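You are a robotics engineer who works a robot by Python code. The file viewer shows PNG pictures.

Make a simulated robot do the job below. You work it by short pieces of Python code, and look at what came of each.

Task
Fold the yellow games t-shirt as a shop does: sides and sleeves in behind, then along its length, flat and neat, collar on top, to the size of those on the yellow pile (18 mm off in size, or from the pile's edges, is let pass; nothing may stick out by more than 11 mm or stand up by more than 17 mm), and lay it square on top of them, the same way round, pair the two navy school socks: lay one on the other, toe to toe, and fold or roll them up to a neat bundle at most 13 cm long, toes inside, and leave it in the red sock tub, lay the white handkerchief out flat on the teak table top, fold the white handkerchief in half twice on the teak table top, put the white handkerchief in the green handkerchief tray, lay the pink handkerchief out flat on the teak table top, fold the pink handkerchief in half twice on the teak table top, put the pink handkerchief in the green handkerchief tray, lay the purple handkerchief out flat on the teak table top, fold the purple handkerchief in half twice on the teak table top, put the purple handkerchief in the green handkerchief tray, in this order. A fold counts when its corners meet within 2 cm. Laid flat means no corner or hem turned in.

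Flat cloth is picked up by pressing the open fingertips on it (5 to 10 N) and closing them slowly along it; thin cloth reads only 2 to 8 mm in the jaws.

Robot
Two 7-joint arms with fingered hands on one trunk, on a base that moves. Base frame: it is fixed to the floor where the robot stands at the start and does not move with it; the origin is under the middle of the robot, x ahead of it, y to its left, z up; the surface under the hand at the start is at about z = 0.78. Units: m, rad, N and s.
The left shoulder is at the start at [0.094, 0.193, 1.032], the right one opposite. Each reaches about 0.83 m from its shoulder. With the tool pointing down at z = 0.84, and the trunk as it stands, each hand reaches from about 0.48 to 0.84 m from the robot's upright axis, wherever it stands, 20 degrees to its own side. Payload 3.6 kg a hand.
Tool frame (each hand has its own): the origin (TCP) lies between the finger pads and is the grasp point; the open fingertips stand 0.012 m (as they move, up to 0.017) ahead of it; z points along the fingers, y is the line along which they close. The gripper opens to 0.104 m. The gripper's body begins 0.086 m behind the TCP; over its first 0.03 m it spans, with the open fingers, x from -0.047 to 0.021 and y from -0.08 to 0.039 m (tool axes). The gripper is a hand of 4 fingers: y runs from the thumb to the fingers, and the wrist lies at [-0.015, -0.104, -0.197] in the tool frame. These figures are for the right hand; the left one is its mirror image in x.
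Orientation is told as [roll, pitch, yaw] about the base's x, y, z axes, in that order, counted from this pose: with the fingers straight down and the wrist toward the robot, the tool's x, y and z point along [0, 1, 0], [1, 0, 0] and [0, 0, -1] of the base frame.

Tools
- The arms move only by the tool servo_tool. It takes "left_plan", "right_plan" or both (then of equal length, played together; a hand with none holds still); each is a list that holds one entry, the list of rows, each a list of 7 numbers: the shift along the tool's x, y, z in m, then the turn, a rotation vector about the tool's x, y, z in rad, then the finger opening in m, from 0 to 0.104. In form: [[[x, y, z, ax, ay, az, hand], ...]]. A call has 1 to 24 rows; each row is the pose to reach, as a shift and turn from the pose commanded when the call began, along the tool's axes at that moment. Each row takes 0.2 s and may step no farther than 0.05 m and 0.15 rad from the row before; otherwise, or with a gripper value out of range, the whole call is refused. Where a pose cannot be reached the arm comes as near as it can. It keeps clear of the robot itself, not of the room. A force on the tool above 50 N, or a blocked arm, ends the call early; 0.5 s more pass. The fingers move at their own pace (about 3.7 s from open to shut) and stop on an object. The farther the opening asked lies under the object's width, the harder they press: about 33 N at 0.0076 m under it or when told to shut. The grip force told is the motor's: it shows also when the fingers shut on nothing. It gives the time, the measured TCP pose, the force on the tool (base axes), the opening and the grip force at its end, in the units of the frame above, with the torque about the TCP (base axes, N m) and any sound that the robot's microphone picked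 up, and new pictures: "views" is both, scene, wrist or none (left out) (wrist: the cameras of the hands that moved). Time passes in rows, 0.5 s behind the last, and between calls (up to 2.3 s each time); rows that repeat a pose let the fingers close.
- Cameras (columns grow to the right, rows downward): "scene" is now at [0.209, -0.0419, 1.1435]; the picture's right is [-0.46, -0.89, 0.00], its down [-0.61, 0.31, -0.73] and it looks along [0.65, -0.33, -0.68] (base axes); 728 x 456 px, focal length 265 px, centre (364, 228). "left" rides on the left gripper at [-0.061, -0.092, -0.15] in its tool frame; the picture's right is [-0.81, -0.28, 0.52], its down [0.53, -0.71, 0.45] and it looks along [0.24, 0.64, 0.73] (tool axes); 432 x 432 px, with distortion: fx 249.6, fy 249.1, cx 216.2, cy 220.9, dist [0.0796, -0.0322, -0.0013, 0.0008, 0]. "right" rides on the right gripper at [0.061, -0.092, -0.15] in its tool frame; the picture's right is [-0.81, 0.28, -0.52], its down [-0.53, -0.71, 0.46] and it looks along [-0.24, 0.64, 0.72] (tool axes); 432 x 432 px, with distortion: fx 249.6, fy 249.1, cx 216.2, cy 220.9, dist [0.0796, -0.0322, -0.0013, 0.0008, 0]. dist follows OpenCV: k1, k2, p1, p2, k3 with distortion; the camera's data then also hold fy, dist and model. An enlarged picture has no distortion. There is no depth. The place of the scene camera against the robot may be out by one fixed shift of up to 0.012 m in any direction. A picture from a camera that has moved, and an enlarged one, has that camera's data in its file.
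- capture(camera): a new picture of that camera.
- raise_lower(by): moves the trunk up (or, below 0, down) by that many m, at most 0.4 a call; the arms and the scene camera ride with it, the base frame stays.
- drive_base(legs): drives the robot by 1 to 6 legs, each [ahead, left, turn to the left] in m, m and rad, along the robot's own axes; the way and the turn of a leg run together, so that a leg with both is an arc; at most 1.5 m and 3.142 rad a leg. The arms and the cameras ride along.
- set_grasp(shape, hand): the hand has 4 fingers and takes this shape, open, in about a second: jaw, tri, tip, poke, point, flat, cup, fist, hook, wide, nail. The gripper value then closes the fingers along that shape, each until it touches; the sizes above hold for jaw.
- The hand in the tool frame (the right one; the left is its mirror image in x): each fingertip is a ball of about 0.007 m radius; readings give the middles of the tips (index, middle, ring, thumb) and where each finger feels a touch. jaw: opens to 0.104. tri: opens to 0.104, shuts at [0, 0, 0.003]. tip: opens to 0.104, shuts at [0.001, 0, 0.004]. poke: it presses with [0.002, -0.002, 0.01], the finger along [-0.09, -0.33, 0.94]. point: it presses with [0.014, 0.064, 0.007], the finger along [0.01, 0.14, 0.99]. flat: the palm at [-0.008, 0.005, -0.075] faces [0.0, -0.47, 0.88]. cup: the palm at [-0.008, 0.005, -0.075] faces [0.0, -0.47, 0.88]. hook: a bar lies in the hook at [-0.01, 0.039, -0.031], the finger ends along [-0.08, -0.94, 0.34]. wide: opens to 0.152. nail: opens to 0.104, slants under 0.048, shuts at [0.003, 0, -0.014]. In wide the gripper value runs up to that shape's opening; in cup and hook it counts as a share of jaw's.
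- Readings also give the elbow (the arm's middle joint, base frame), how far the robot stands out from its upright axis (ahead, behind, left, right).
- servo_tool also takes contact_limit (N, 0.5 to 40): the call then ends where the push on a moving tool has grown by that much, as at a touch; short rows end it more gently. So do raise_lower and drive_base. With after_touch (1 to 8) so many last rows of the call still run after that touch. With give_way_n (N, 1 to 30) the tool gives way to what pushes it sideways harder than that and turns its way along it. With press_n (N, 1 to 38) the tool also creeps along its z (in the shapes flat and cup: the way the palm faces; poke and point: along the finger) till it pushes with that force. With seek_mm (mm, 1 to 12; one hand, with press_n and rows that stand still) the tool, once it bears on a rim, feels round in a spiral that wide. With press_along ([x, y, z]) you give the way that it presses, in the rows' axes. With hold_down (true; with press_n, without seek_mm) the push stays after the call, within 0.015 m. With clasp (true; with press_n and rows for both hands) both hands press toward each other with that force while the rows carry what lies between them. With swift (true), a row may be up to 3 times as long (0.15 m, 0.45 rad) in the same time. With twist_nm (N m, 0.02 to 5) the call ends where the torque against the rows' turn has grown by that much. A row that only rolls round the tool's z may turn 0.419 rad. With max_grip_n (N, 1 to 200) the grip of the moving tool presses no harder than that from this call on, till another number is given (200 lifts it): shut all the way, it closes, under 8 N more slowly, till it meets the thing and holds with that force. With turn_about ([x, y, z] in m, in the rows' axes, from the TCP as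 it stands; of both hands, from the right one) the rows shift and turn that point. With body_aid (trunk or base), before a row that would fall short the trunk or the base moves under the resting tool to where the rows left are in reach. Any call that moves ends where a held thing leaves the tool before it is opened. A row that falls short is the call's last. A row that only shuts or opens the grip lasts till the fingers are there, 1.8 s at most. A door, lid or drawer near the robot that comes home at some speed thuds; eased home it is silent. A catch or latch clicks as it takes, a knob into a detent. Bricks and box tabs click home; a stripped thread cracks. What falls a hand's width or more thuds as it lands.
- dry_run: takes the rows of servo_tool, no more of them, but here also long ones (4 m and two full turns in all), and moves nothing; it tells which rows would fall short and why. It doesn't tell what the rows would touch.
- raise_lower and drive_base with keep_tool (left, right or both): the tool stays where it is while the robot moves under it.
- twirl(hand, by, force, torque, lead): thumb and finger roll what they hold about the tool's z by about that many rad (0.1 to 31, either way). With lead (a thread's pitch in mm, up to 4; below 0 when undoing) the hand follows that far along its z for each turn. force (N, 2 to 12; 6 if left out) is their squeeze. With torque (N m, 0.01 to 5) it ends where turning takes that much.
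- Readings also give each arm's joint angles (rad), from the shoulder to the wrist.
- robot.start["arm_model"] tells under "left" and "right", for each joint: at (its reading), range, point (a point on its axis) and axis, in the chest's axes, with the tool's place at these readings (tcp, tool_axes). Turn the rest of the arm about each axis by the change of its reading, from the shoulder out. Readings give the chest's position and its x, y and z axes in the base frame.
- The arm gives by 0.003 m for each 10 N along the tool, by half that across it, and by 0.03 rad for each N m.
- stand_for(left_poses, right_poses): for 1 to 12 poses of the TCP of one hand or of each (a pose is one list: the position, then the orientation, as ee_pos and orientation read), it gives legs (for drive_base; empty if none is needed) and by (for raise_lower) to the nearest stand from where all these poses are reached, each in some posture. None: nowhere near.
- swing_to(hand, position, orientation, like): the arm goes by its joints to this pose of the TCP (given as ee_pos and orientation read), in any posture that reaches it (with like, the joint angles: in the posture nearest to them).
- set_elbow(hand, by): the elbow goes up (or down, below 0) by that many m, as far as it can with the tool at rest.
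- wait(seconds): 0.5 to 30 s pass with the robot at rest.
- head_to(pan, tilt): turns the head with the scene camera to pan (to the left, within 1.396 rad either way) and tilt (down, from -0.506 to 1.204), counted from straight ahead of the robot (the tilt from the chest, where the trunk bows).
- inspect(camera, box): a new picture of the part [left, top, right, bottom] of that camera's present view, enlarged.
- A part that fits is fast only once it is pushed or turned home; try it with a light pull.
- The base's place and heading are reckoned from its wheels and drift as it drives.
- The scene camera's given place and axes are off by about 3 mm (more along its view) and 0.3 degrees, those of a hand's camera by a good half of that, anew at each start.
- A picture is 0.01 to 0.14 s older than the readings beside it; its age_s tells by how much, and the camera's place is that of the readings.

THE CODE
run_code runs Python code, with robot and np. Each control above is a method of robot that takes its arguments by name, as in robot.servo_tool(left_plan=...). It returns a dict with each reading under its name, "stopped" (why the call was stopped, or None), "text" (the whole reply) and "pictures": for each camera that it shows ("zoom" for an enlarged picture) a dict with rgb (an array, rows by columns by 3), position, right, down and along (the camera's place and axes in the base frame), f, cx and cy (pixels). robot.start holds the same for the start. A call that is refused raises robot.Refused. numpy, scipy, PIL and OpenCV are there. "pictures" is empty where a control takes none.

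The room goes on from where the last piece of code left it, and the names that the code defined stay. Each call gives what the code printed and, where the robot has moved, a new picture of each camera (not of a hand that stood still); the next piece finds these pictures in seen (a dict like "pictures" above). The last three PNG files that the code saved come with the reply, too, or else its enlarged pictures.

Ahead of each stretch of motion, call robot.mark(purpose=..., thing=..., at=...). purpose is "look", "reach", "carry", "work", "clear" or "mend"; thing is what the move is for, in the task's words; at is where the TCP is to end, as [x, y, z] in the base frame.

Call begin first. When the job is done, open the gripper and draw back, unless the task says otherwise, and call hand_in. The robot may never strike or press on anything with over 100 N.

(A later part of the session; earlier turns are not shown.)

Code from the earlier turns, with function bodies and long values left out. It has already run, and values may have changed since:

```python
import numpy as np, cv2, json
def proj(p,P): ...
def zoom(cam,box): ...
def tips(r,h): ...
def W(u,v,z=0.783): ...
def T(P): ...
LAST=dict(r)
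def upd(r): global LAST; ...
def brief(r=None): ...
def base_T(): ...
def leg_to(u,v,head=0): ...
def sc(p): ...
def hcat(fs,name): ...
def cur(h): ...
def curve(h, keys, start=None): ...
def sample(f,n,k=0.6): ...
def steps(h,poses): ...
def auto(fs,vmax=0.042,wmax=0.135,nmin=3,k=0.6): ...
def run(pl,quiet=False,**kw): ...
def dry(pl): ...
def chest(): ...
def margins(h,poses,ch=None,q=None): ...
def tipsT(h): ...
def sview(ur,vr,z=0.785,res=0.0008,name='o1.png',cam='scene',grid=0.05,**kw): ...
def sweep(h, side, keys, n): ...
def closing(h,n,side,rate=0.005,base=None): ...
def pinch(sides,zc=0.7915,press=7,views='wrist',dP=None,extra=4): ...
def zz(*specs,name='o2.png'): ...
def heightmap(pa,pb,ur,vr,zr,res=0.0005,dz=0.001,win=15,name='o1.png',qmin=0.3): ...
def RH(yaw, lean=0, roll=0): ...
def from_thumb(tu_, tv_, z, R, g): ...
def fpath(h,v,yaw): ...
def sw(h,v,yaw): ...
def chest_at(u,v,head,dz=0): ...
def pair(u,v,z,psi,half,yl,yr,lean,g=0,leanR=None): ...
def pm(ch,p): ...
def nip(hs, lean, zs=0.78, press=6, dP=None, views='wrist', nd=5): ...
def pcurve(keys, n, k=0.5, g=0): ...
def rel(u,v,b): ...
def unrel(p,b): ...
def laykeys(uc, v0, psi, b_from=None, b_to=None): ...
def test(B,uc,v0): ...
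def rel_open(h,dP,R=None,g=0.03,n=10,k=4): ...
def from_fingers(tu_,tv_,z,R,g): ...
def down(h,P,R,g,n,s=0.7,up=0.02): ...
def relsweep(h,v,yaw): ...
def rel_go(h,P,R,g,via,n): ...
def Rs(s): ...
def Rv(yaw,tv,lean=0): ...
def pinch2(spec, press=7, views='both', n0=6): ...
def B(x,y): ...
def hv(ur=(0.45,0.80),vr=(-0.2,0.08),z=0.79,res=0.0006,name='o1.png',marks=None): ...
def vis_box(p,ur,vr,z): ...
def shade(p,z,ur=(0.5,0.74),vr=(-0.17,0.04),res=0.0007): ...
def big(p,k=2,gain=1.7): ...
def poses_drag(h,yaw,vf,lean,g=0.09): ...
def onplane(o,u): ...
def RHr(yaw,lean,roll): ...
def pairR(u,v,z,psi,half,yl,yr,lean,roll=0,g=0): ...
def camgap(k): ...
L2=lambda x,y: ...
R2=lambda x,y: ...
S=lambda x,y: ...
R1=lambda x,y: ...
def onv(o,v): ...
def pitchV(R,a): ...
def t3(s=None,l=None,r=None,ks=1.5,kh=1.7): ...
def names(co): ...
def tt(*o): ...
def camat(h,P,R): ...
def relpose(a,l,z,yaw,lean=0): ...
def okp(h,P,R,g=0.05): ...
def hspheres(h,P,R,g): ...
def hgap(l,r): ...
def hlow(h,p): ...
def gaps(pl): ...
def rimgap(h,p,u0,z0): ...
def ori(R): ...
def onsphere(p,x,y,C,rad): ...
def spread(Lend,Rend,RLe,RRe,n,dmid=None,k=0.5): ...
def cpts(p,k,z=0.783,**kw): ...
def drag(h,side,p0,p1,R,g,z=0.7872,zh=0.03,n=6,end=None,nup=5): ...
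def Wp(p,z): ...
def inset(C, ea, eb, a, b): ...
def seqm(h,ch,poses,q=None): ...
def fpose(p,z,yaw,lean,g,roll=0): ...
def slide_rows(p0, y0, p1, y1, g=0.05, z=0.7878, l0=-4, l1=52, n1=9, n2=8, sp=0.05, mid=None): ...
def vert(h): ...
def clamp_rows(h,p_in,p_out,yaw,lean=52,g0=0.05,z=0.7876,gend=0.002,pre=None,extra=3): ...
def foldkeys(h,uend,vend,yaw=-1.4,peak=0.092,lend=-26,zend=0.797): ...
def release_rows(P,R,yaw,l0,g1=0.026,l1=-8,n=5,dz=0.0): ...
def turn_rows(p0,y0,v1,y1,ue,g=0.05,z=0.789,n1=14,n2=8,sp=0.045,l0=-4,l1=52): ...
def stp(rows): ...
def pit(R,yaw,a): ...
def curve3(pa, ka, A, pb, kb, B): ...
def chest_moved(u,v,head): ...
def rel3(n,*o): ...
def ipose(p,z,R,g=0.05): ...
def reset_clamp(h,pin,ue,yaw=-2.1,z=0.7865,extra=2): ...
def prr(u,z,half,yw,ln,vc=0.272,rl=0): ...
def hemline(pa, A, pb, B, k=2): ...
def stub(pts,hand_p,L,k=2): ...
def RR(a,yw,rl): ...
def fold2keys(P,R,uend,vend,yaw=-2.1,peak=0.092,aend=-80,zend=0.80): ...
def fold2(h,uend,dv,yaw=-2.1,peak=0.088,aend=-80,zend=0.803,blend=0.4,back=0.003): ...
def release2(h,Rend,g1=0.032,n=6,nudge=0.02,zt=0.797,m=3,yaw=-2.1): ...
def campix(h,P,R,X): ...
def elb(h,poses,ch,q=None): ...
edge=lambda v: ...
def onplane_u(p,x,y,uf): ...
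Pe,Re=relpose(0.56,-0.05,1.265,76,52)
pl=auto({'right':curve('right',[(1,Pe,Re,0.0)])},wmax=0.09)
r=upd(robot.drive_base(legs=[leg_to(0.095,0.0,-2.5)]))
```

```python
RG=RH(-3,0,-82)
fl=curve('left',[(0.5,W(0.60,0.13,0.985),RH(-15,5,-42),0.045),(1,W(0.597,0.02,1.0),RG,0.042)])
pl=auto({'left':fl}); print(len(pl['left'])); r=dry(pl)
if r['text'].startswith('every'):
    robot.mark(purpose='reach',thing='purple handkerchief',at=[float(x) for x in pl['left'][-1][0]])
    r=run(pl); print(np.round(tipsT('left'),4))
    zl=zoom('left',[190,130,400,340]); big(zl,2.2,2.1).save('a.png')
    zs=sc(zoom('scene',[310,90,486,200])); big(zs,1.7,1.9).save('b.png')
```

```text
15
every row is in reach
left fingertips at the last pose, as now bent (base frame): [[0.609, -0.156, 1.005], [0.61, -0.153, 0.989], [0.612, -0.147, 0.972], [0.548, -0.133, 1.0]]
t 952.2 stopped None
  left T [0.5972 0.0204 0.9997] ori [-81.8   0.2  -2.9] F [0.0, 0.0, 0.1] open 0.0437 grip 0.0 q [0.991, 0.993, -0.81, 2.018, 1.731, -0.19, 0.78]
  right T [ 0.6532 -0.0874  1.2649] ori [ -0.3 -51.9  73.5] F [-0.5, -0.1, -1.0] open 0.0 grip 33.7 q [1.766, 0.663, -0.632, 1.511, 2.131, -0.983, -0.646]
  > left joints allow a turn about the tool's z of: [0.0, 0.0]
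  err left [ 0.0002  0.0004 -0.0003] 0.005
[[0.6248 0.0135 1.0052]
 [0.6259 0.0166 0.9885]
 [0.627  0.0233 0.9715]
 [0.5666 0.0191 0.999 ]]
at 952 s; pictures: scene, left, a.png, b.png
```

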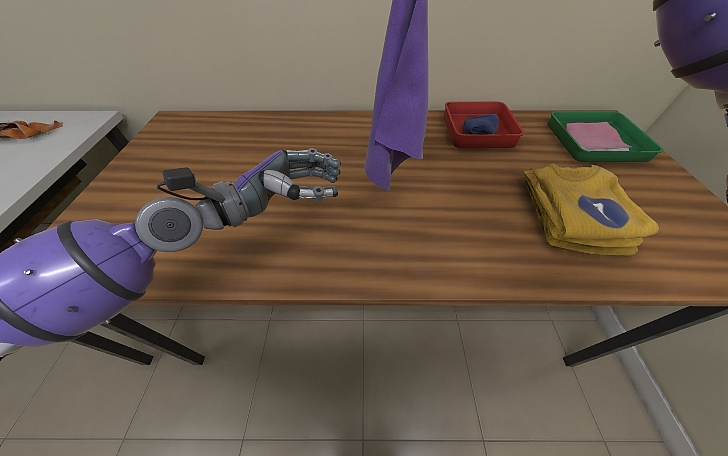

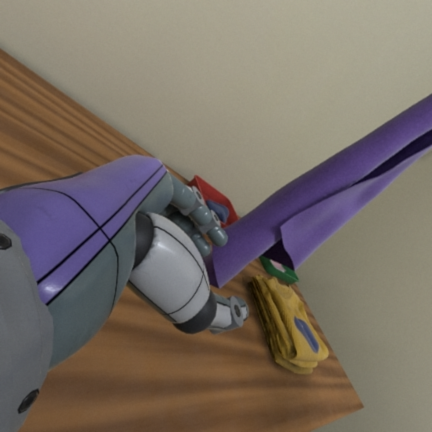

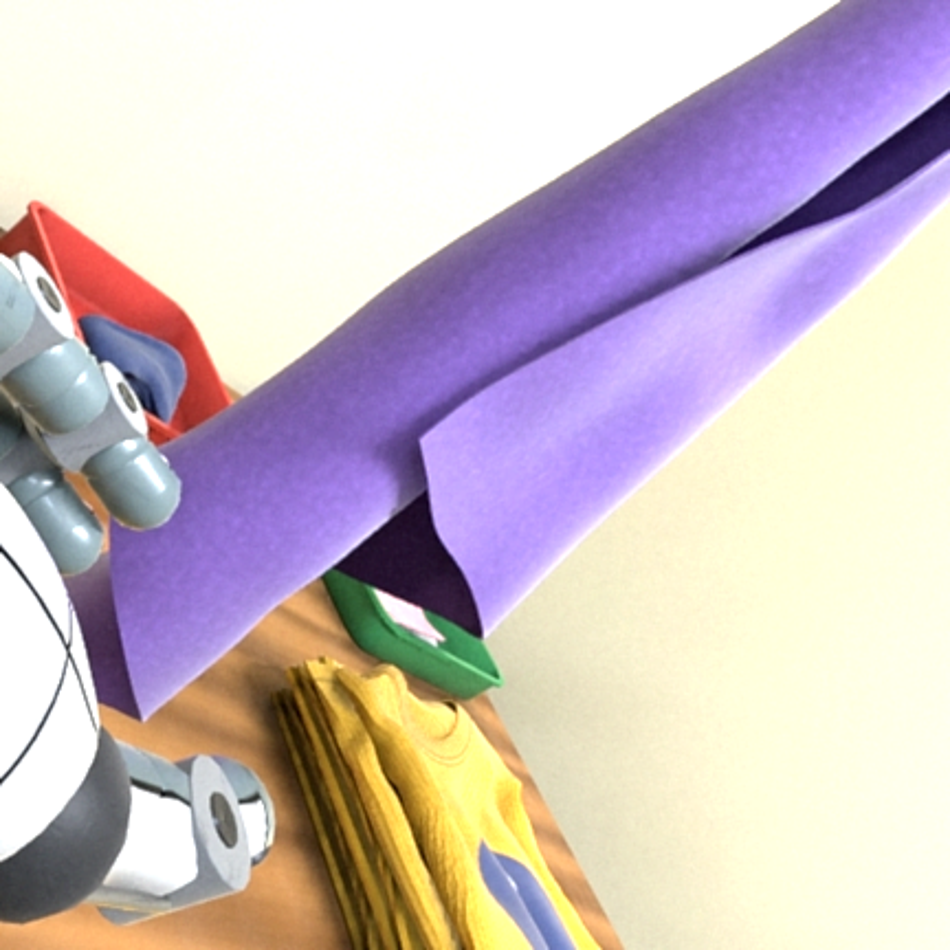

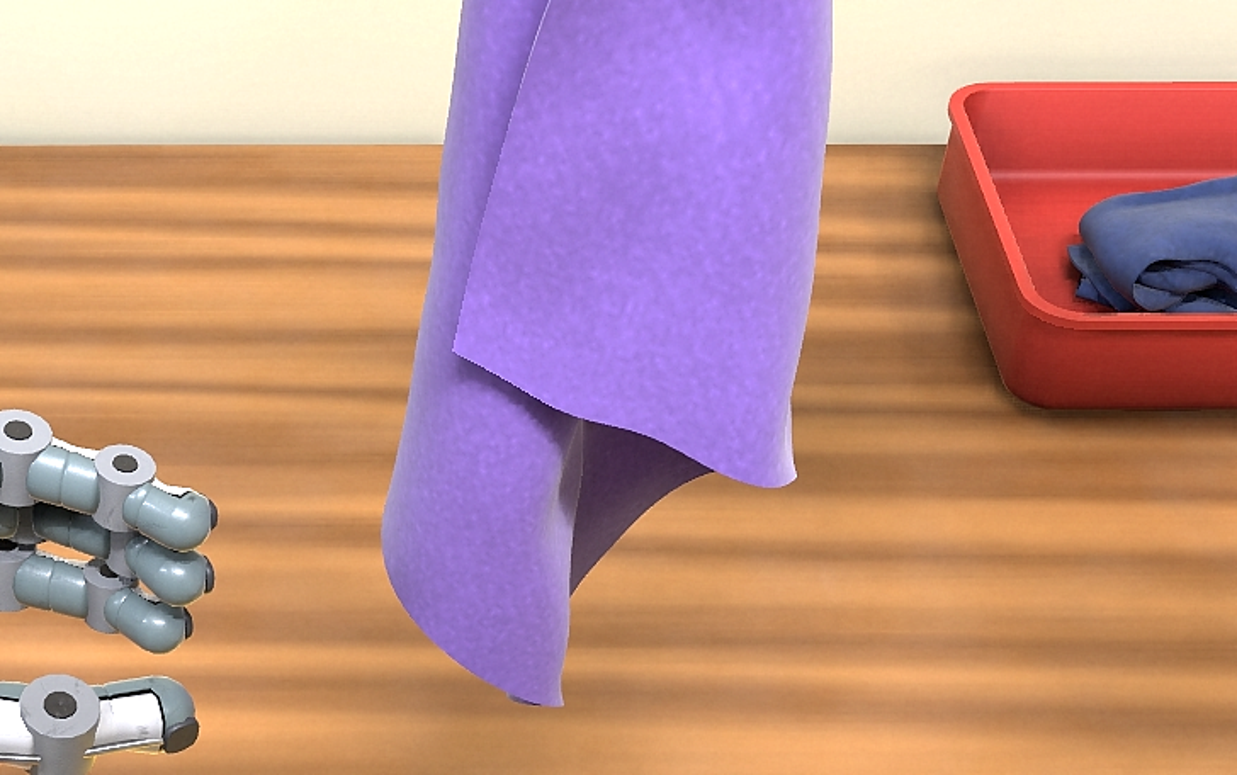

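```python
zl=zoom('left',[190,130,400,340]); big(zl,2.2,2.1).save('a.png')
zs=sc(zoom('scene',[310,90,486,200])); big(zs,1.7,1.9).save('b.png')
print('scene check index',np.round(proj(zs,np.array(tips(LAST,'left')))*1.7))
```

```text
scene check index [[173. 541.]
 [167. 595.]
 [146. 646.]
 [144. 739.]]
at 952 s; pictures: a.png, b.png
```

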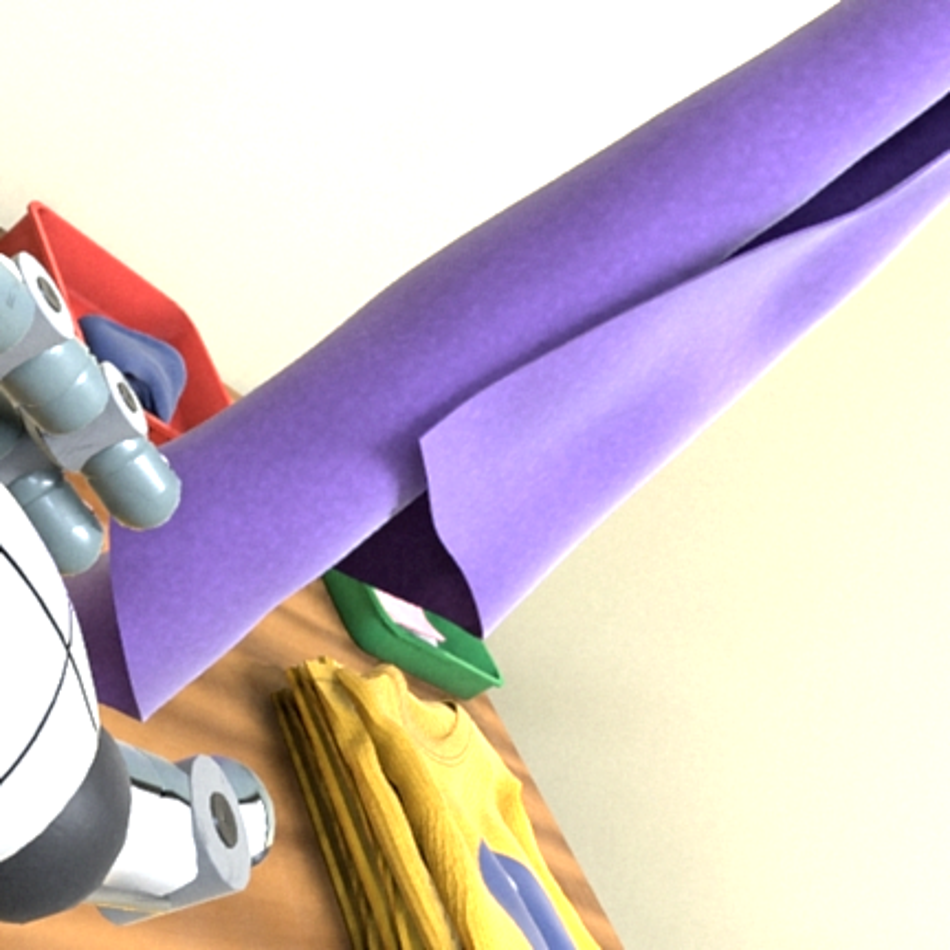

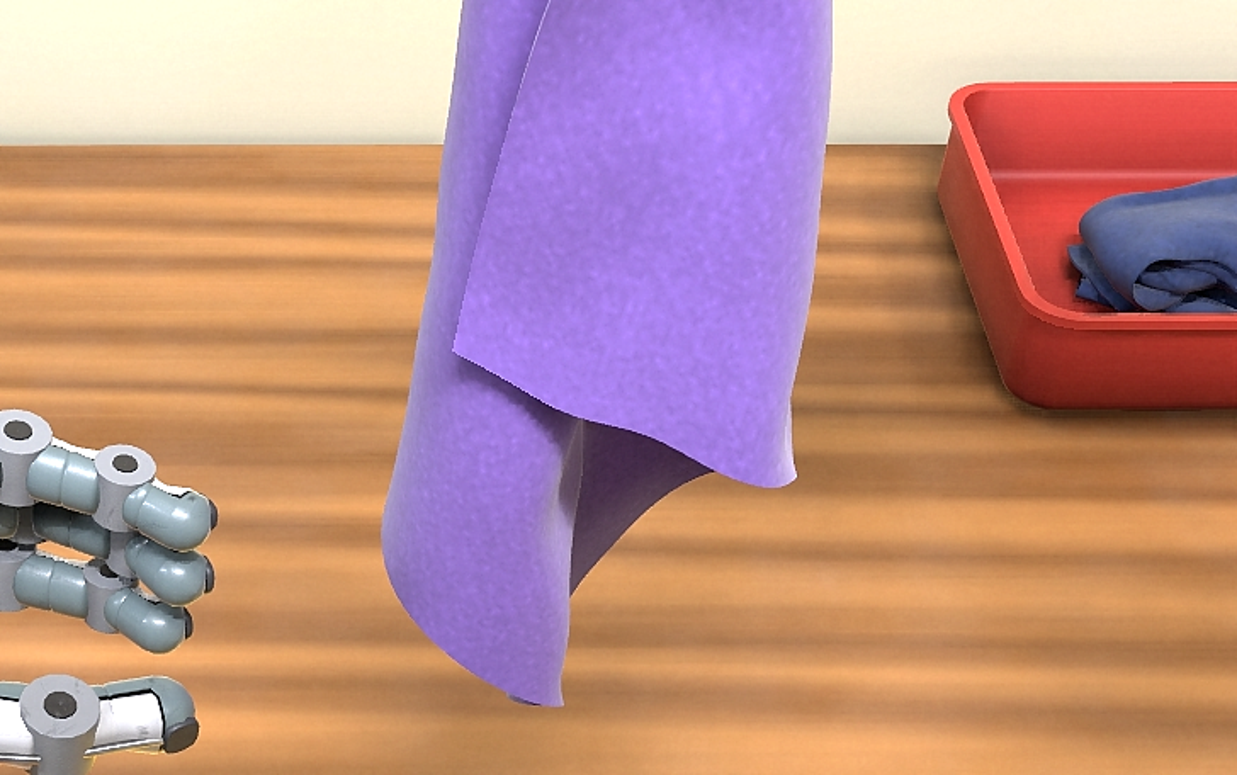

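```python
o=np.array([-10,21])
S=lambda pts:[tuple(np.array(p)+o) for p in pts]
b=S([(453,351)])[0]; print('B',tt((zs,b[0]/1.7,b[1]/1.7),(zl,419/2.2,438/2.2)))
b=S([(563,707)])[0]; print('bot',tt((zs,b[0]/1.7,b[1]/1.7),(zl,143/2.2,720/2.2)))
print('bottom hem'); curve3(zs,1.7,S([(500,378),(545,403),(581,418),(640,433),(700,465),(760,487)]),zl,2.2,[(419,438),(425,470),(432,520),(445,550),(465,580),(484,636)])
print('side hem'); curve3(zs,1.7,S([(462,300),(480,230),(500,160),(522,80),(548,2)]),zl,2.2,[(419,438),(460,403),(520,368),(600,325),(700,272),(780,238),(860,210),(950,150)])
print('lower hem'); curve3(zs,1.7,S([(384,560),(400,605),(440,645),(490,680),(530,700)]),zl,2.2,[(108,520),(112,580),(122,640),(135,690),(143,720)])
# roll's front silhouette as seen by the hand camera, taken at v of the fold
for x,y in((425,490),(380,522),(330,570),(270,612),(200,675)):
    C=T(zl['position']); d=T(np.array(zl['position'])+np.array(zl['along'])+np.array(zl['right'])*(x/2.2-zl['cx'])/zl['f']+np.array(zl['down'])*(y/2.2-zl['cy'])/zl['f'])-C
    print((x,y),[np.round(C+d*(v-C[1])/d[1],4).tolist() for v in(-0.075,-0.085)])
```

```text
B (array([ 0.6382, -0.0492,  1.039 ]), np.float64(0.0001))
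bot (array([ 0.6356, -0.0812,  0.9315]), np.float64(0.001))
bottom hem
(np.int64(490), np.int64(399)) [ 0.6351 -0.0597  1.0337] 0.0
(np.int64(535), np.int64(424)) [ 0.6328 -0.0699  1.0284] 0.0001
(np.int64(571), np.int64(439)) [ 0.6309 -0.078   1.0254] 0.0
(np.int64(630), np.int64(454)) [ 0.629  -0.0916  1.0222] 0.0
(np.int64(690), np.int64(486)) [ 0.6227 -0.1049  1.0177] 0.0
(np.int64(750), np.int64(508)) [ 0.6212 -0.1191  1.0126] 0.0004
side hem
(np.int64(452), np.int64(321)) [ 0.6404 -0.051   1.0501] 0.0
(np.int64(470), np.int64(251)) [ 0.6405 -0.0544  1.0664] 0.0
(np.int64(490), np.int64(181)) [ 0.6401 -0.0579  1.0822] 0.0
(np.int64(512), np.int64(101)) [ 0.6394 -0.0615  1.0991] 0.0
(np.int64(538), np.int64(23)) [ 0.6379 -0.0655  1.1148] 0.0
lower hem
(np.int64(374), np.int64(581)) [ 0.6532 -0.0342  0.9678] 0.0
(np.int64(390), np.int64(626)) [ 0.642  -0.0378  0.9622] 0.0
(np.int64(430), np.int64(666)) [ 0.6353 -0.0477  0.9541] 0.0
(np.int64(480), np.int64(701)) [ 0.6311 -0.0606  0.9452] 0.0
(np.int64(520), np.int64(721)) [ 0.6312 -0.0715  0.9379] 0.0003
(425, 490) [[0.6412, -0.075, 1.0288], [0.6466, -0.085, 1.0266]]
(380, 522) [[0.641, -0.075, 1.0158], [0.6464, -0.085, 1.013]]
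(330, 570) [[0.6381, -0.075, 0.9993], [0.6433, -0.085, 0.9958]]
(270, 612) [[0.638, -0.075, 0.9806], [0.6432, -0.085, 0.9763]]
(200, 675) [[0.6346, -0.075, 0.9561], [0.6396, -0.085, 0.9509]]
at 952 s; pictures: none, as the robot has not moved
```

```python
fl=curve('left',[(0.45,W(0.597,-0.05,1.0),RG,0.042),(0.68,W(0.612,-0.069,1.002),RG,0.042),(1,W(0.64,-0.07,1.011),RG,0.042)])
rows=sample(fl,9,0.5); print(stp(rows))
robot.mark(purpose='reach',thing='purple handkerchief',at=[float(x) for x in W(0.636,-0.068,1.051)])
r=run({'left':rows}); print(np.round(tipsT('left'),4))
zl=zoom('left',[170,150,380,360]); big(zl,2.2,2.1).save('a.png')
zs=sc(zoom('scene',[310,90,486,200])); big(zs,1.7,1.9).save('b.png')
```

```text
(np.float64(0.018845027045734583), np.float64(0.0014194985163891415))
t 954.4 stopped None
  left T [ 0.6399 -0.0692  1.0118] ori [-82.2  -0.1  -3.2] F [-0.2, -0.1, 0.0] open 0.0437 grip 0.0 q [1.11, 0.648, -0.812, 1.864, 1.145, -0.354, 1.246]
  right T [ 0.6532 -0.0872  1.2648] ori [ -0.3 -51.9  73.5] F [-0.7, 0.0, -0.8] open 0.0 grip 33.8 q [1.765, 0.663, -0.632, 1.511, 2.131, -0.983, -0.646]
  > left joints allow a turn about the tool's z of: [0.175, -2.967]
  err left [-0.0001  0.0008  0.0008] 0.005
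[[ 0.6674 -0.0761  1.0175]
 [ 0.6686 -0.0732  1.0007]
 [ 0.6698 -0.0666  0.9837]
 [ 0.6093 -0.0703  1.011 ]]
at 955 s; pictures: scene, left, a.png, b.png
```

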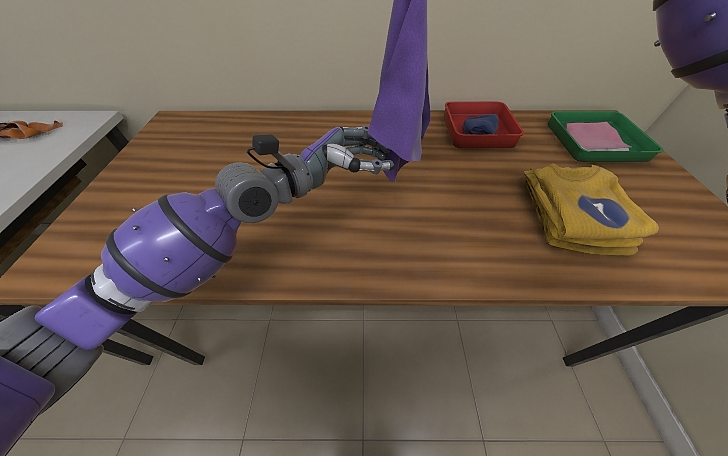

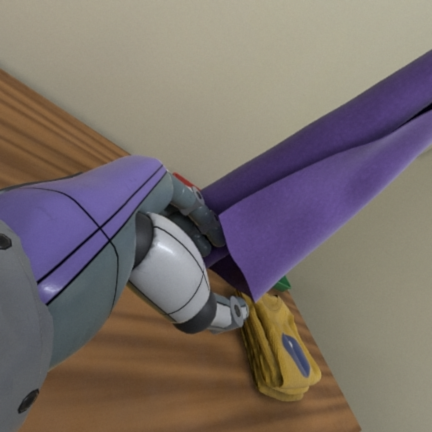

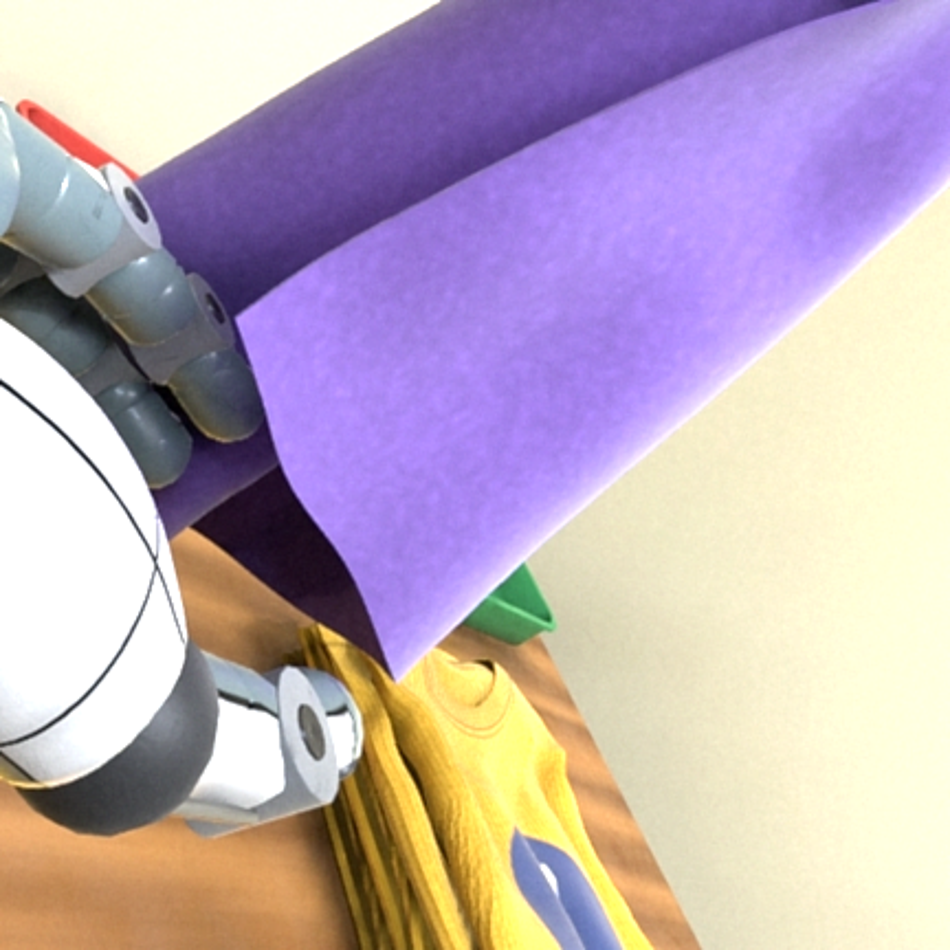

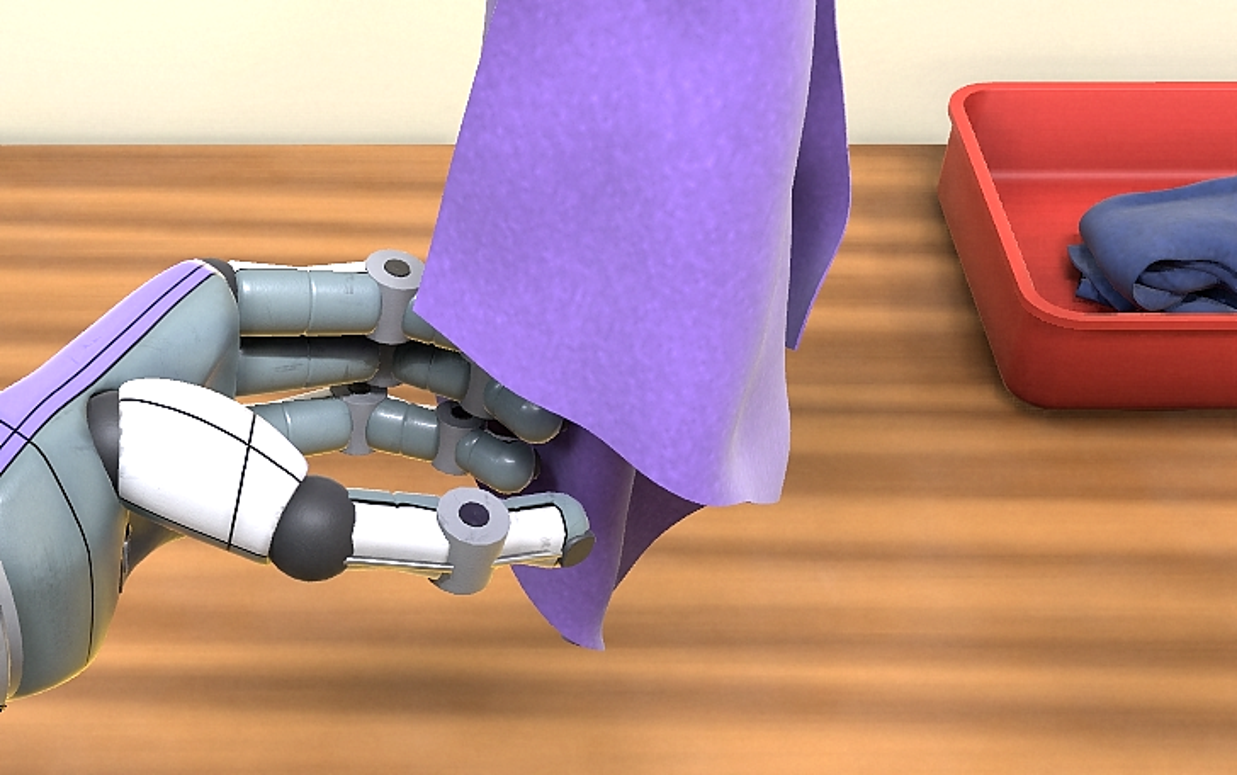

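```python
b=S([(412,308)])[0]; print('B',tt((zs,b[0]/1.7,b[1]/1.7),(zl,236/2.2,318/2.2)))
print('bottom hem'); curve3(zs,1.7,S([(460,350),(505,388),(565,418),(620,455),(700,503)]),zl,2.2,[(236,318),(255,375),(268,420),(280,465),(305,510),(350,570),(398,680)])
print('side hem'); curve3(zs,1.7,S([(425,260),(442,205),(460,135),(480,62)]),zl,2.2,[(236,318),(300,270),(380,225),(470,177),(600,113),(720,58),(850,10)])
```

```text
B (array([ 0.6527, -0.0408,  1.0406]), np.float64(0.0001))
bottom hem
(np.int64(450), np.int64(371)) [ 0.6451 -0.0513  1.0343] 0.0
(np.int64(495), np.int64(409)) [ 0.6382 -0.0612  1.0288] 0.0
(np.int64(555), np.int64(439)) [ 0.6309 -0.0743  1.0254] 0.0
(np.int64(610), np.int64(476)) [ 0.623  -0.0863  1.0207] 0.0
(np.int64(690), np.int64(524)) [ 0.6205 -0.1056  1.0106] 0.0017
side hem
(np.int64(415), np.int64(281)) [ 0.6547 -0.0437  1.0511] 0.0001
(np.int64(432), np.int64(226)) [ 0.6546 -0.0472  1.0642] 0.0
(np.int64(450), np.int64(156)) [ 0.6531 -0.0506  1.0806] 0.0
(np.int64(470), np.int64(83)) [ 0.6512 -0.0541  1.0969] 0.0001
at 955 s; pictures: none, as the robot has not moved
```

```python
RG2=RH(-14,0,-82); Pg=W(0.644,-0.0585,1.051)
fl=curve('left',[(0.5,W(0.643,-0.063,1.033),RH(-9,0,-82),0.039),(1,Pg,RG2,0.034)])
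rows=sample(fl,5,0.5)+[(Pg,RG2,g) for g in (0.028,0.022,0.016,0.0,0.0,0.0,0.0,0.0,0.0)]
r=run({'left':rows}); print(np.round(tipsT('left'),4))
zl=zoom('left',[140,150,350,360]); big(zl,2.2,2.1).save('a.png')
zs=sc(zoom('scene',[300,70,476,180])); big(zs,1.7,1.9).save('b.png')
```

```text
t 961.0 stopped None
  left T [ 0.6437 -0.0589  1.0512] ori [-81.9   0.  -13.9] F [0.3, -0.2, 0.5] open 0.0 grip 33.2 q [1.299, 0.689, -0.86, 1.744, 1.822, -0.48, 0.719]
  right T [ 0.6531 -0.0873  1.2648] ori [ -0.3 -51.9  73.5] F [-0.9, -0.2, -0.9] open 0.0 grip 33.0 q [1.768, 0.663, -0.632, 1.511, 2.131, -0.983, -0.644]
  > left joints allow a turn about the tool's z of: [1.92, -2.443]
  err left [-0.0003 -0.0004  0.0002] 0.003
[[ 0.6469 -0.0658  1.0572]
 [ 0.6456 -0.0614  1.039 ]
 [ 0.6444 -0.0569  1.0228]
 [ 0.6404 -0.0619  1.0487]]
at 962 s; pictures: scene, left, a.png, b.png
```

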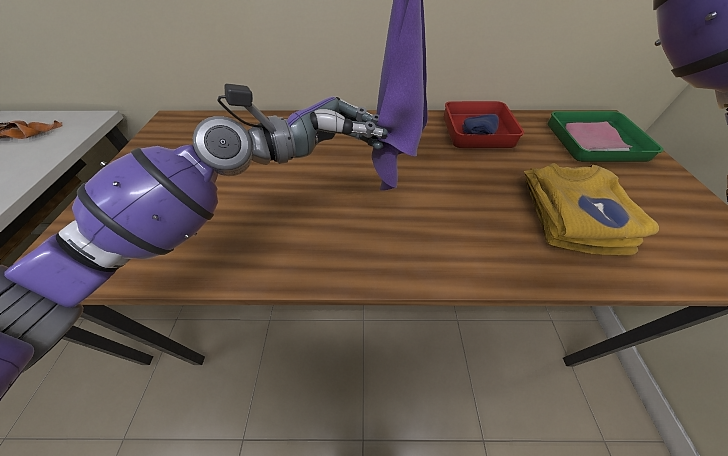

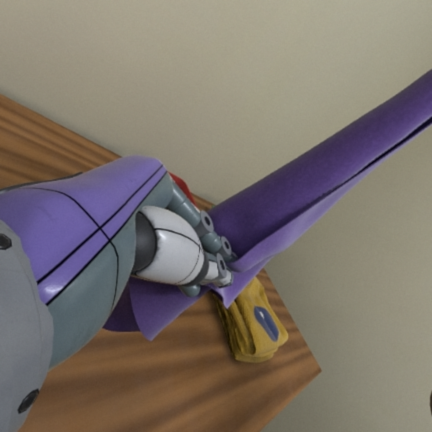

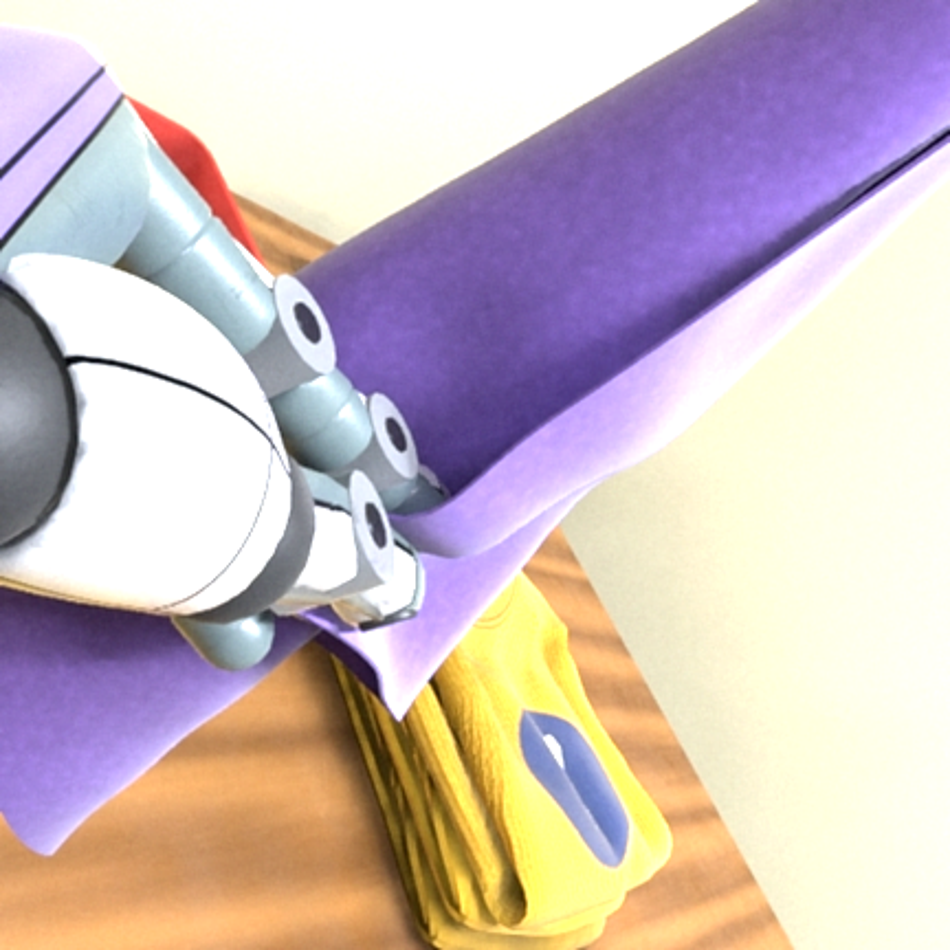

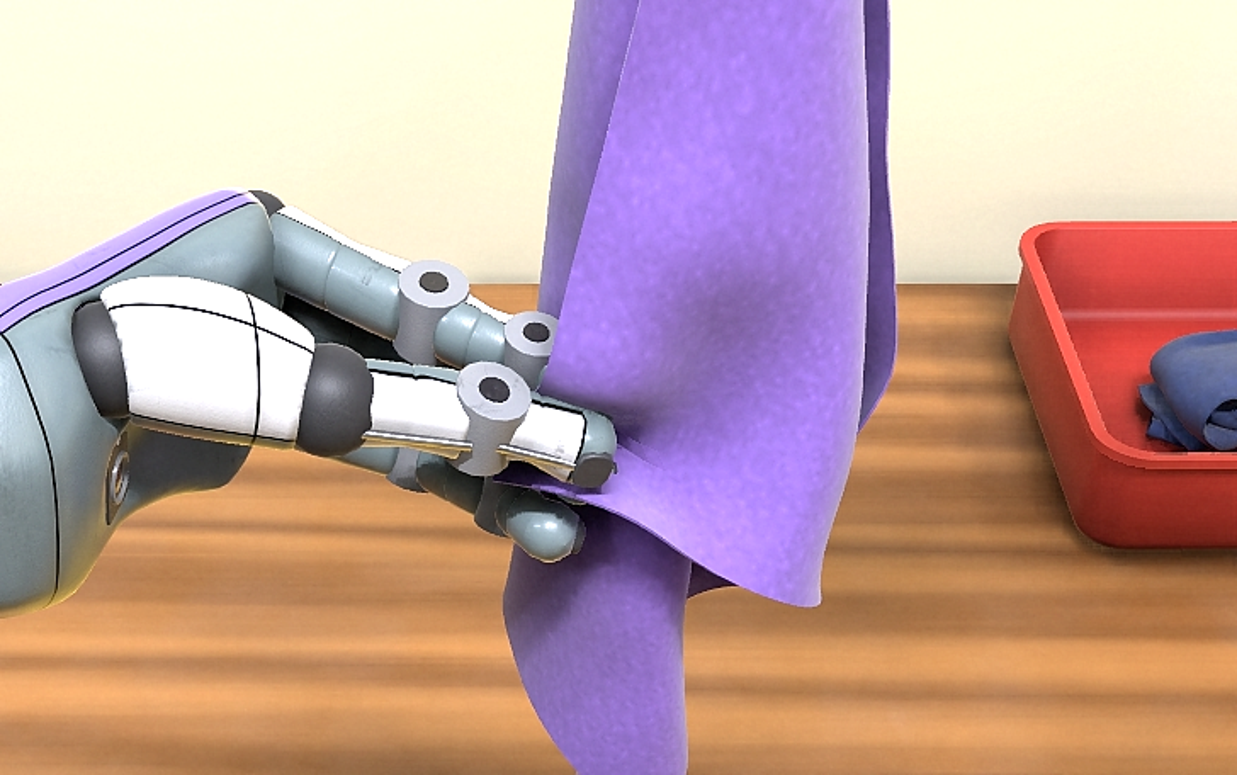

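```python
tl=np.array(LAST['left_fingertips']); tr=np.array(LAST['right_fingertips'])
oL=(tl[3]+tl[:2].mean(0))/2; oR=(tr[3]+tr[1])/2; print(oL,oR)
pd=lambda l,r: float(np.linalg.norm(l[0]+l[1]@oL-r[0]-r[1]@oR))
print('now',pd(cur('left'),cur('right')))
VC=-0.03
e=prr(0.56,1.09,0.099,12,8,vc=VC,rl=20)
pl=spread(e['left'][0],e['right'][0],e['left'][1],e['right'][1],18,dmid=0.012)
print([round(pd(l,r),3) for l,r in zip(pl['left'],pl['right'])]); print(gaps(pl)); print(steps('left',pl['left']),steps('right',pl['right'])); r=dry(pl)
print(margins('left',pl['left'][1::2]),margins('right',pl['right'][1::2]))
```

```text
[0.0022   0.000525 0.00425 ] [-0.01045  0.00875  0.00515]
now 0.2220391699245222
[0.22, 0.217, 0.213, 0.21, 0.206, 0.203, 0.2, 0.198, 0.196, 0.196, 0.196, 0.197, 0.199, 0.2, 0.202, 0.204, 0.205, 0.206]
[0.182, 0.18, 0.178, 0.175, 0.173, 0.171, 0.169, 0.165, 0.163, 0.161, 0.161, 0.161, 0.162, 0.162, 0.162, 0.162, 0.162, 0.152]
(np.float64(0.011655928077527229), np.float64(0.07744911403517342)) (np.float64(0.014916905138836064), np.float64(0.09119392661650928))
every row is in reach
left fingertips at the last pose, as now bent (base frame): [[0.562, -0.095, 1.088], [0.569, -0.078, 1.082], [0.575, -0.063, 1.079], [0.56, -0.084, 1.085]]
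right fingertips at the last pose, as now bent (base frame): [[0.492, -0.268, 1.091], [0.512, -0.288, 1.082], [0.497, -0.302, 1.087], [0.507, -0.281, 1.091]]
[0.72, 0.65, 0.57, 0.49, 0.41, 0.34, 0.28, 0.23, 0.2] [0.91, 0.79, 0.66, 0.52, 0.41, 0.32, 0.25, 0.22, 0.2]
at 962 s; pictures: scene
```

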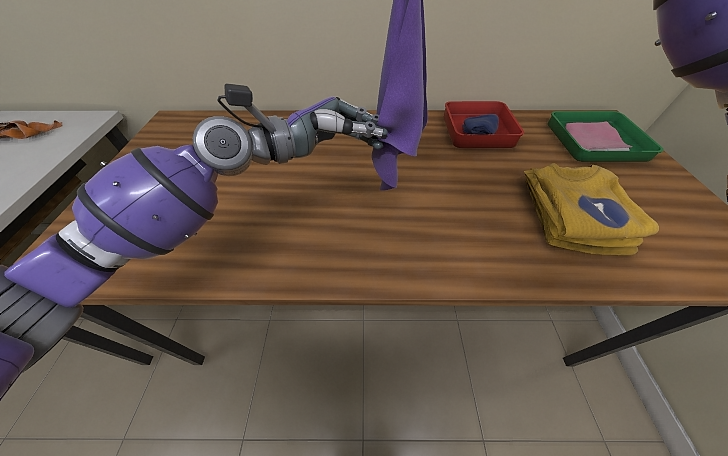

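```python
e=prr(0.565,1.09,0.103,12,8,vc=VC,rl=20)
pl=spread(e['left'][0],e['right'][0],e['left'][1],e['right'][1],16,dmid=0.012)
robot.mark(purpose='work',thing='purple handkerchief',at=[float(x) for x in e['right'][0]])
r=run(pl); print(pd(cur('left'),cur('right')))
zs=sc(zoom('scene',[220,100,520,288])); big(zs,1.8,1.7).save('b.png')
```

```text
t 965.3 stopped None
  left T [0.5692 0.0736 1.0892] ori [-20.2  -8.2 -13.9] F [0.0, -0.1, 0.1] open 0.0 grip 32.7 q [1.808, 1.068, -0.979, 2.292, 1.229, -1.23, 1.112]
  right T [ 0.5612 -0.1329  1.0904] ori [ 5.8 -8.2 10.2] F [-1.2, -0.3, -0.5] open 0.0 grip 33.3 q [1.976, 0.922, -1.112, 2.3, 1.127, -1.47, 1.131]
  > left joints allow a turn about the tool's z of: [3.84, -2.094]
  > right joints allow a turn about the tool's z of: [2.443, -3.84]
  err left [ 0.0005  0.0006 -0.0008] 0.005
  err right [-0.0001  0.0001  0.0004] 0.006
0.21477911946003966
at 965 s; pictures: scene, right, left, b.png
```

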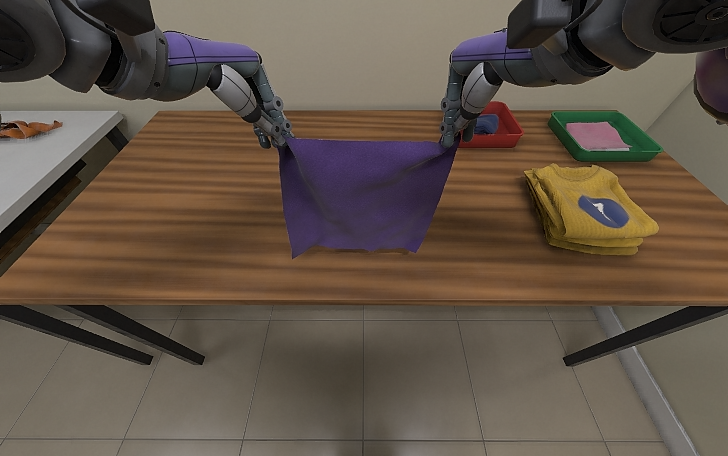

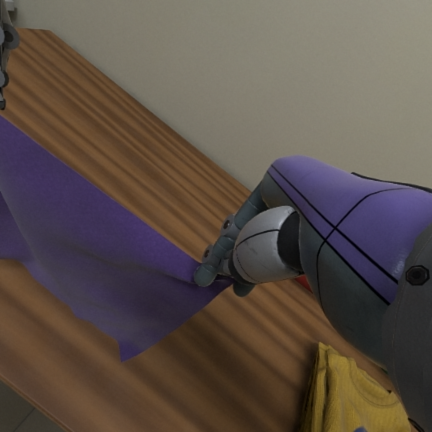

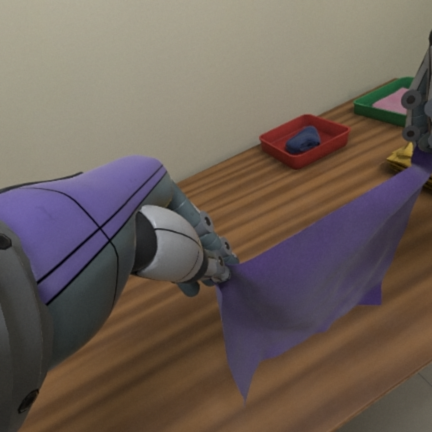

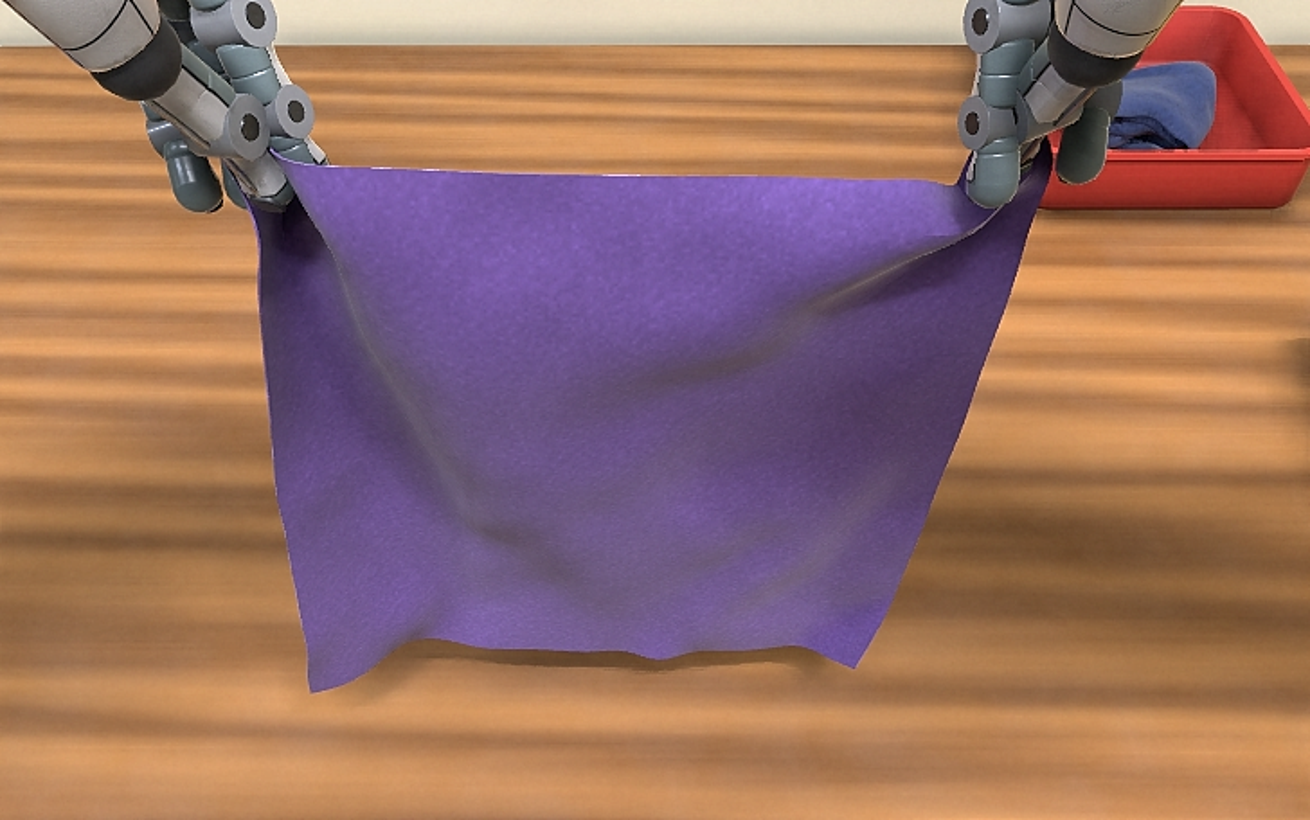

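```python
zs=sc(zoom('scene',[220,100,520,288])); big(zs,1.2,1.7).save('t0.png')
zl=zoom('left',[200,210,420,430]); big(zl,1.27,1.8).save('t1.png'); hcat(['t0.png','t1.png'],'a.png')
z3=sview((0.43,0.53),(-0.25,0.2),z=0.78,res=0.0003,grid=0.02,name='o2.png')
```

```text
at 966 s; pictures: a.png, o2.png
```

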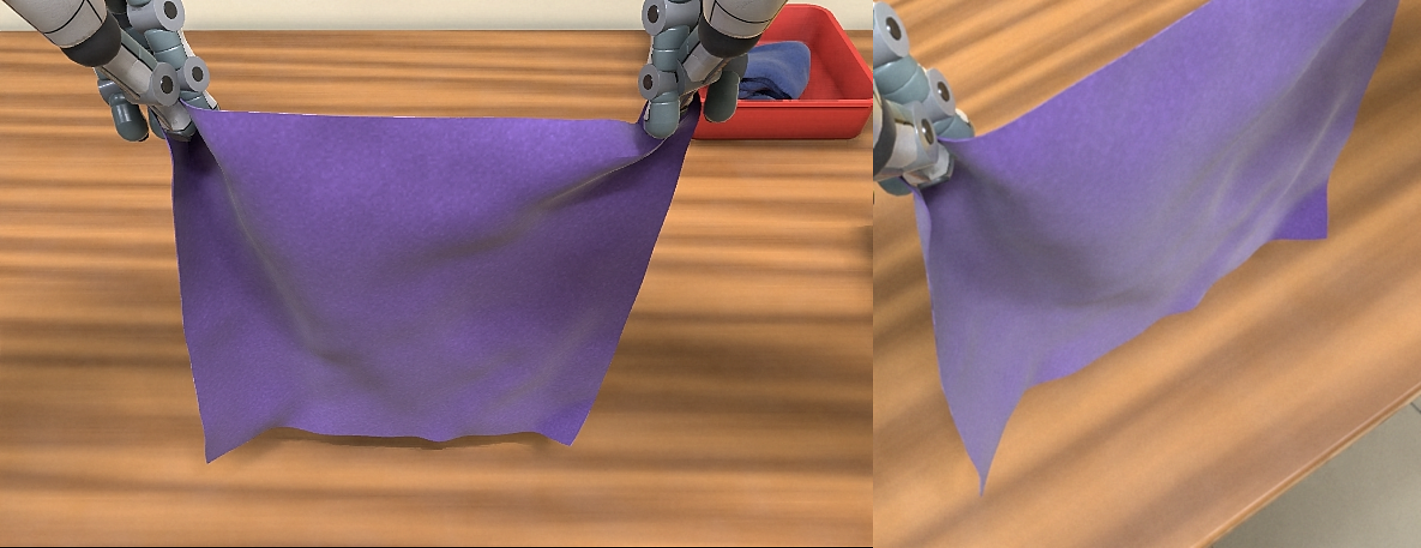

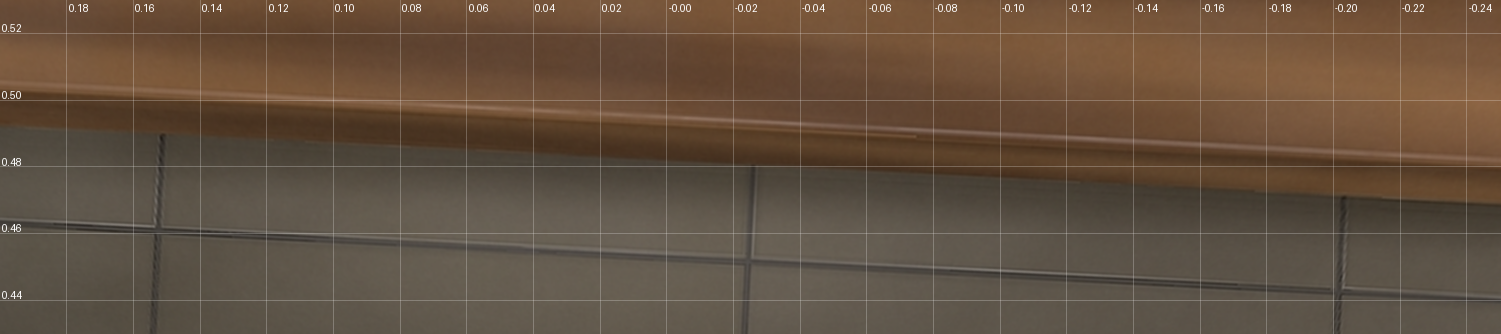

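```python
edge=lambda v:0.491+0.053*v
YE=-3.0
w0=int(728*1.2)
print('BL',tt((zs,207/1.2,463/1.2),(zl,(982-w0)/1.27,495/1.27)),'BR',tt((zs,571/1.2,446/1.2),(zl,(1327-w0)/1.27,238/1.27)))
cpts(zl,1.27,z=0.779,e1=(1190-w0,535),e2=(1410-w0,392))
def pr2(u,z,half,yw,ln,vc,rl=0):
    v=vc-0.053*(u-0.6); sk=0.053*half
    return {'left':(W(u+sk,v+half,z),RH(YE-yw,ln,-rl),0.0),'right':(W(u-sk,v-half,z),RH(YE+yw,ln,rl*0.3),0.0)}
VC=-0.03
keys=[(0.12,pr2(0.535,1.055,0.103,12,8,VC,20)),(0.26,pr2(0.555,1.005,0.103,12,4,VC,20)),(0.5,pr2(0.63,0.93,0.103,12,-4,VC,18)),(0.78,pr2(0.705,0.855,0.104,12,-12,VC,14)),(1,pr2(0.745,0.802,0.104,12,-17,VC,10))]
pl=pcurve(keys,22)
print([round(pd(l,r),3) for l,r in zip(pl['left'],pl['right'])][::3],min(gaps(pl)),[hlow(h,pl[h][-1]) for h in pl]); print(margins('left',pl['left'][1::2]),margins('right',pl['right'][1::2])); r=dry(pl)
```

```text
BL (array([0.557 , 0.1133, 0.8373]), np.float64(0.0015)) BR (array([ 0.5565, -0.1318,  0.8375]), np.float64(0.003))
{'e1': [0.4975, 0.0308], 'e2': [0.484, -0.1186]}
[0.215, 0.215, 0.215, 0.215, 0.216, 0.218, 0.219, 0.219] 0.097 [0.784, 0.788]
[0.14, 0.1, 0.16, 0.29, 0.5, 0.72, 0.92, 0.92, 0.9, 0.8, 0.73] [0.12, 0.06, 0.12, 0.25, 0.46, 0.68, 0.83, 0.86, 0.86, 0.77, 0.7]
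every row is in reach
left fingertips at the last pose, as now bent (base frame): [[0.738, -0.146, 0.797], [0.745, -0.128, 0.795], [0.752, -0.113, 0.797], [0.74, -0.137, 0.799]]
right fingertips at the last pose, as now bent (base frame): [[0.665, -0.329, 0.805], [0.679, -0.349, 0.789], [0.668, -0.363, 0.8], [0.679, -0.343, 0.8]]
at 966 s; pictures: scene
```

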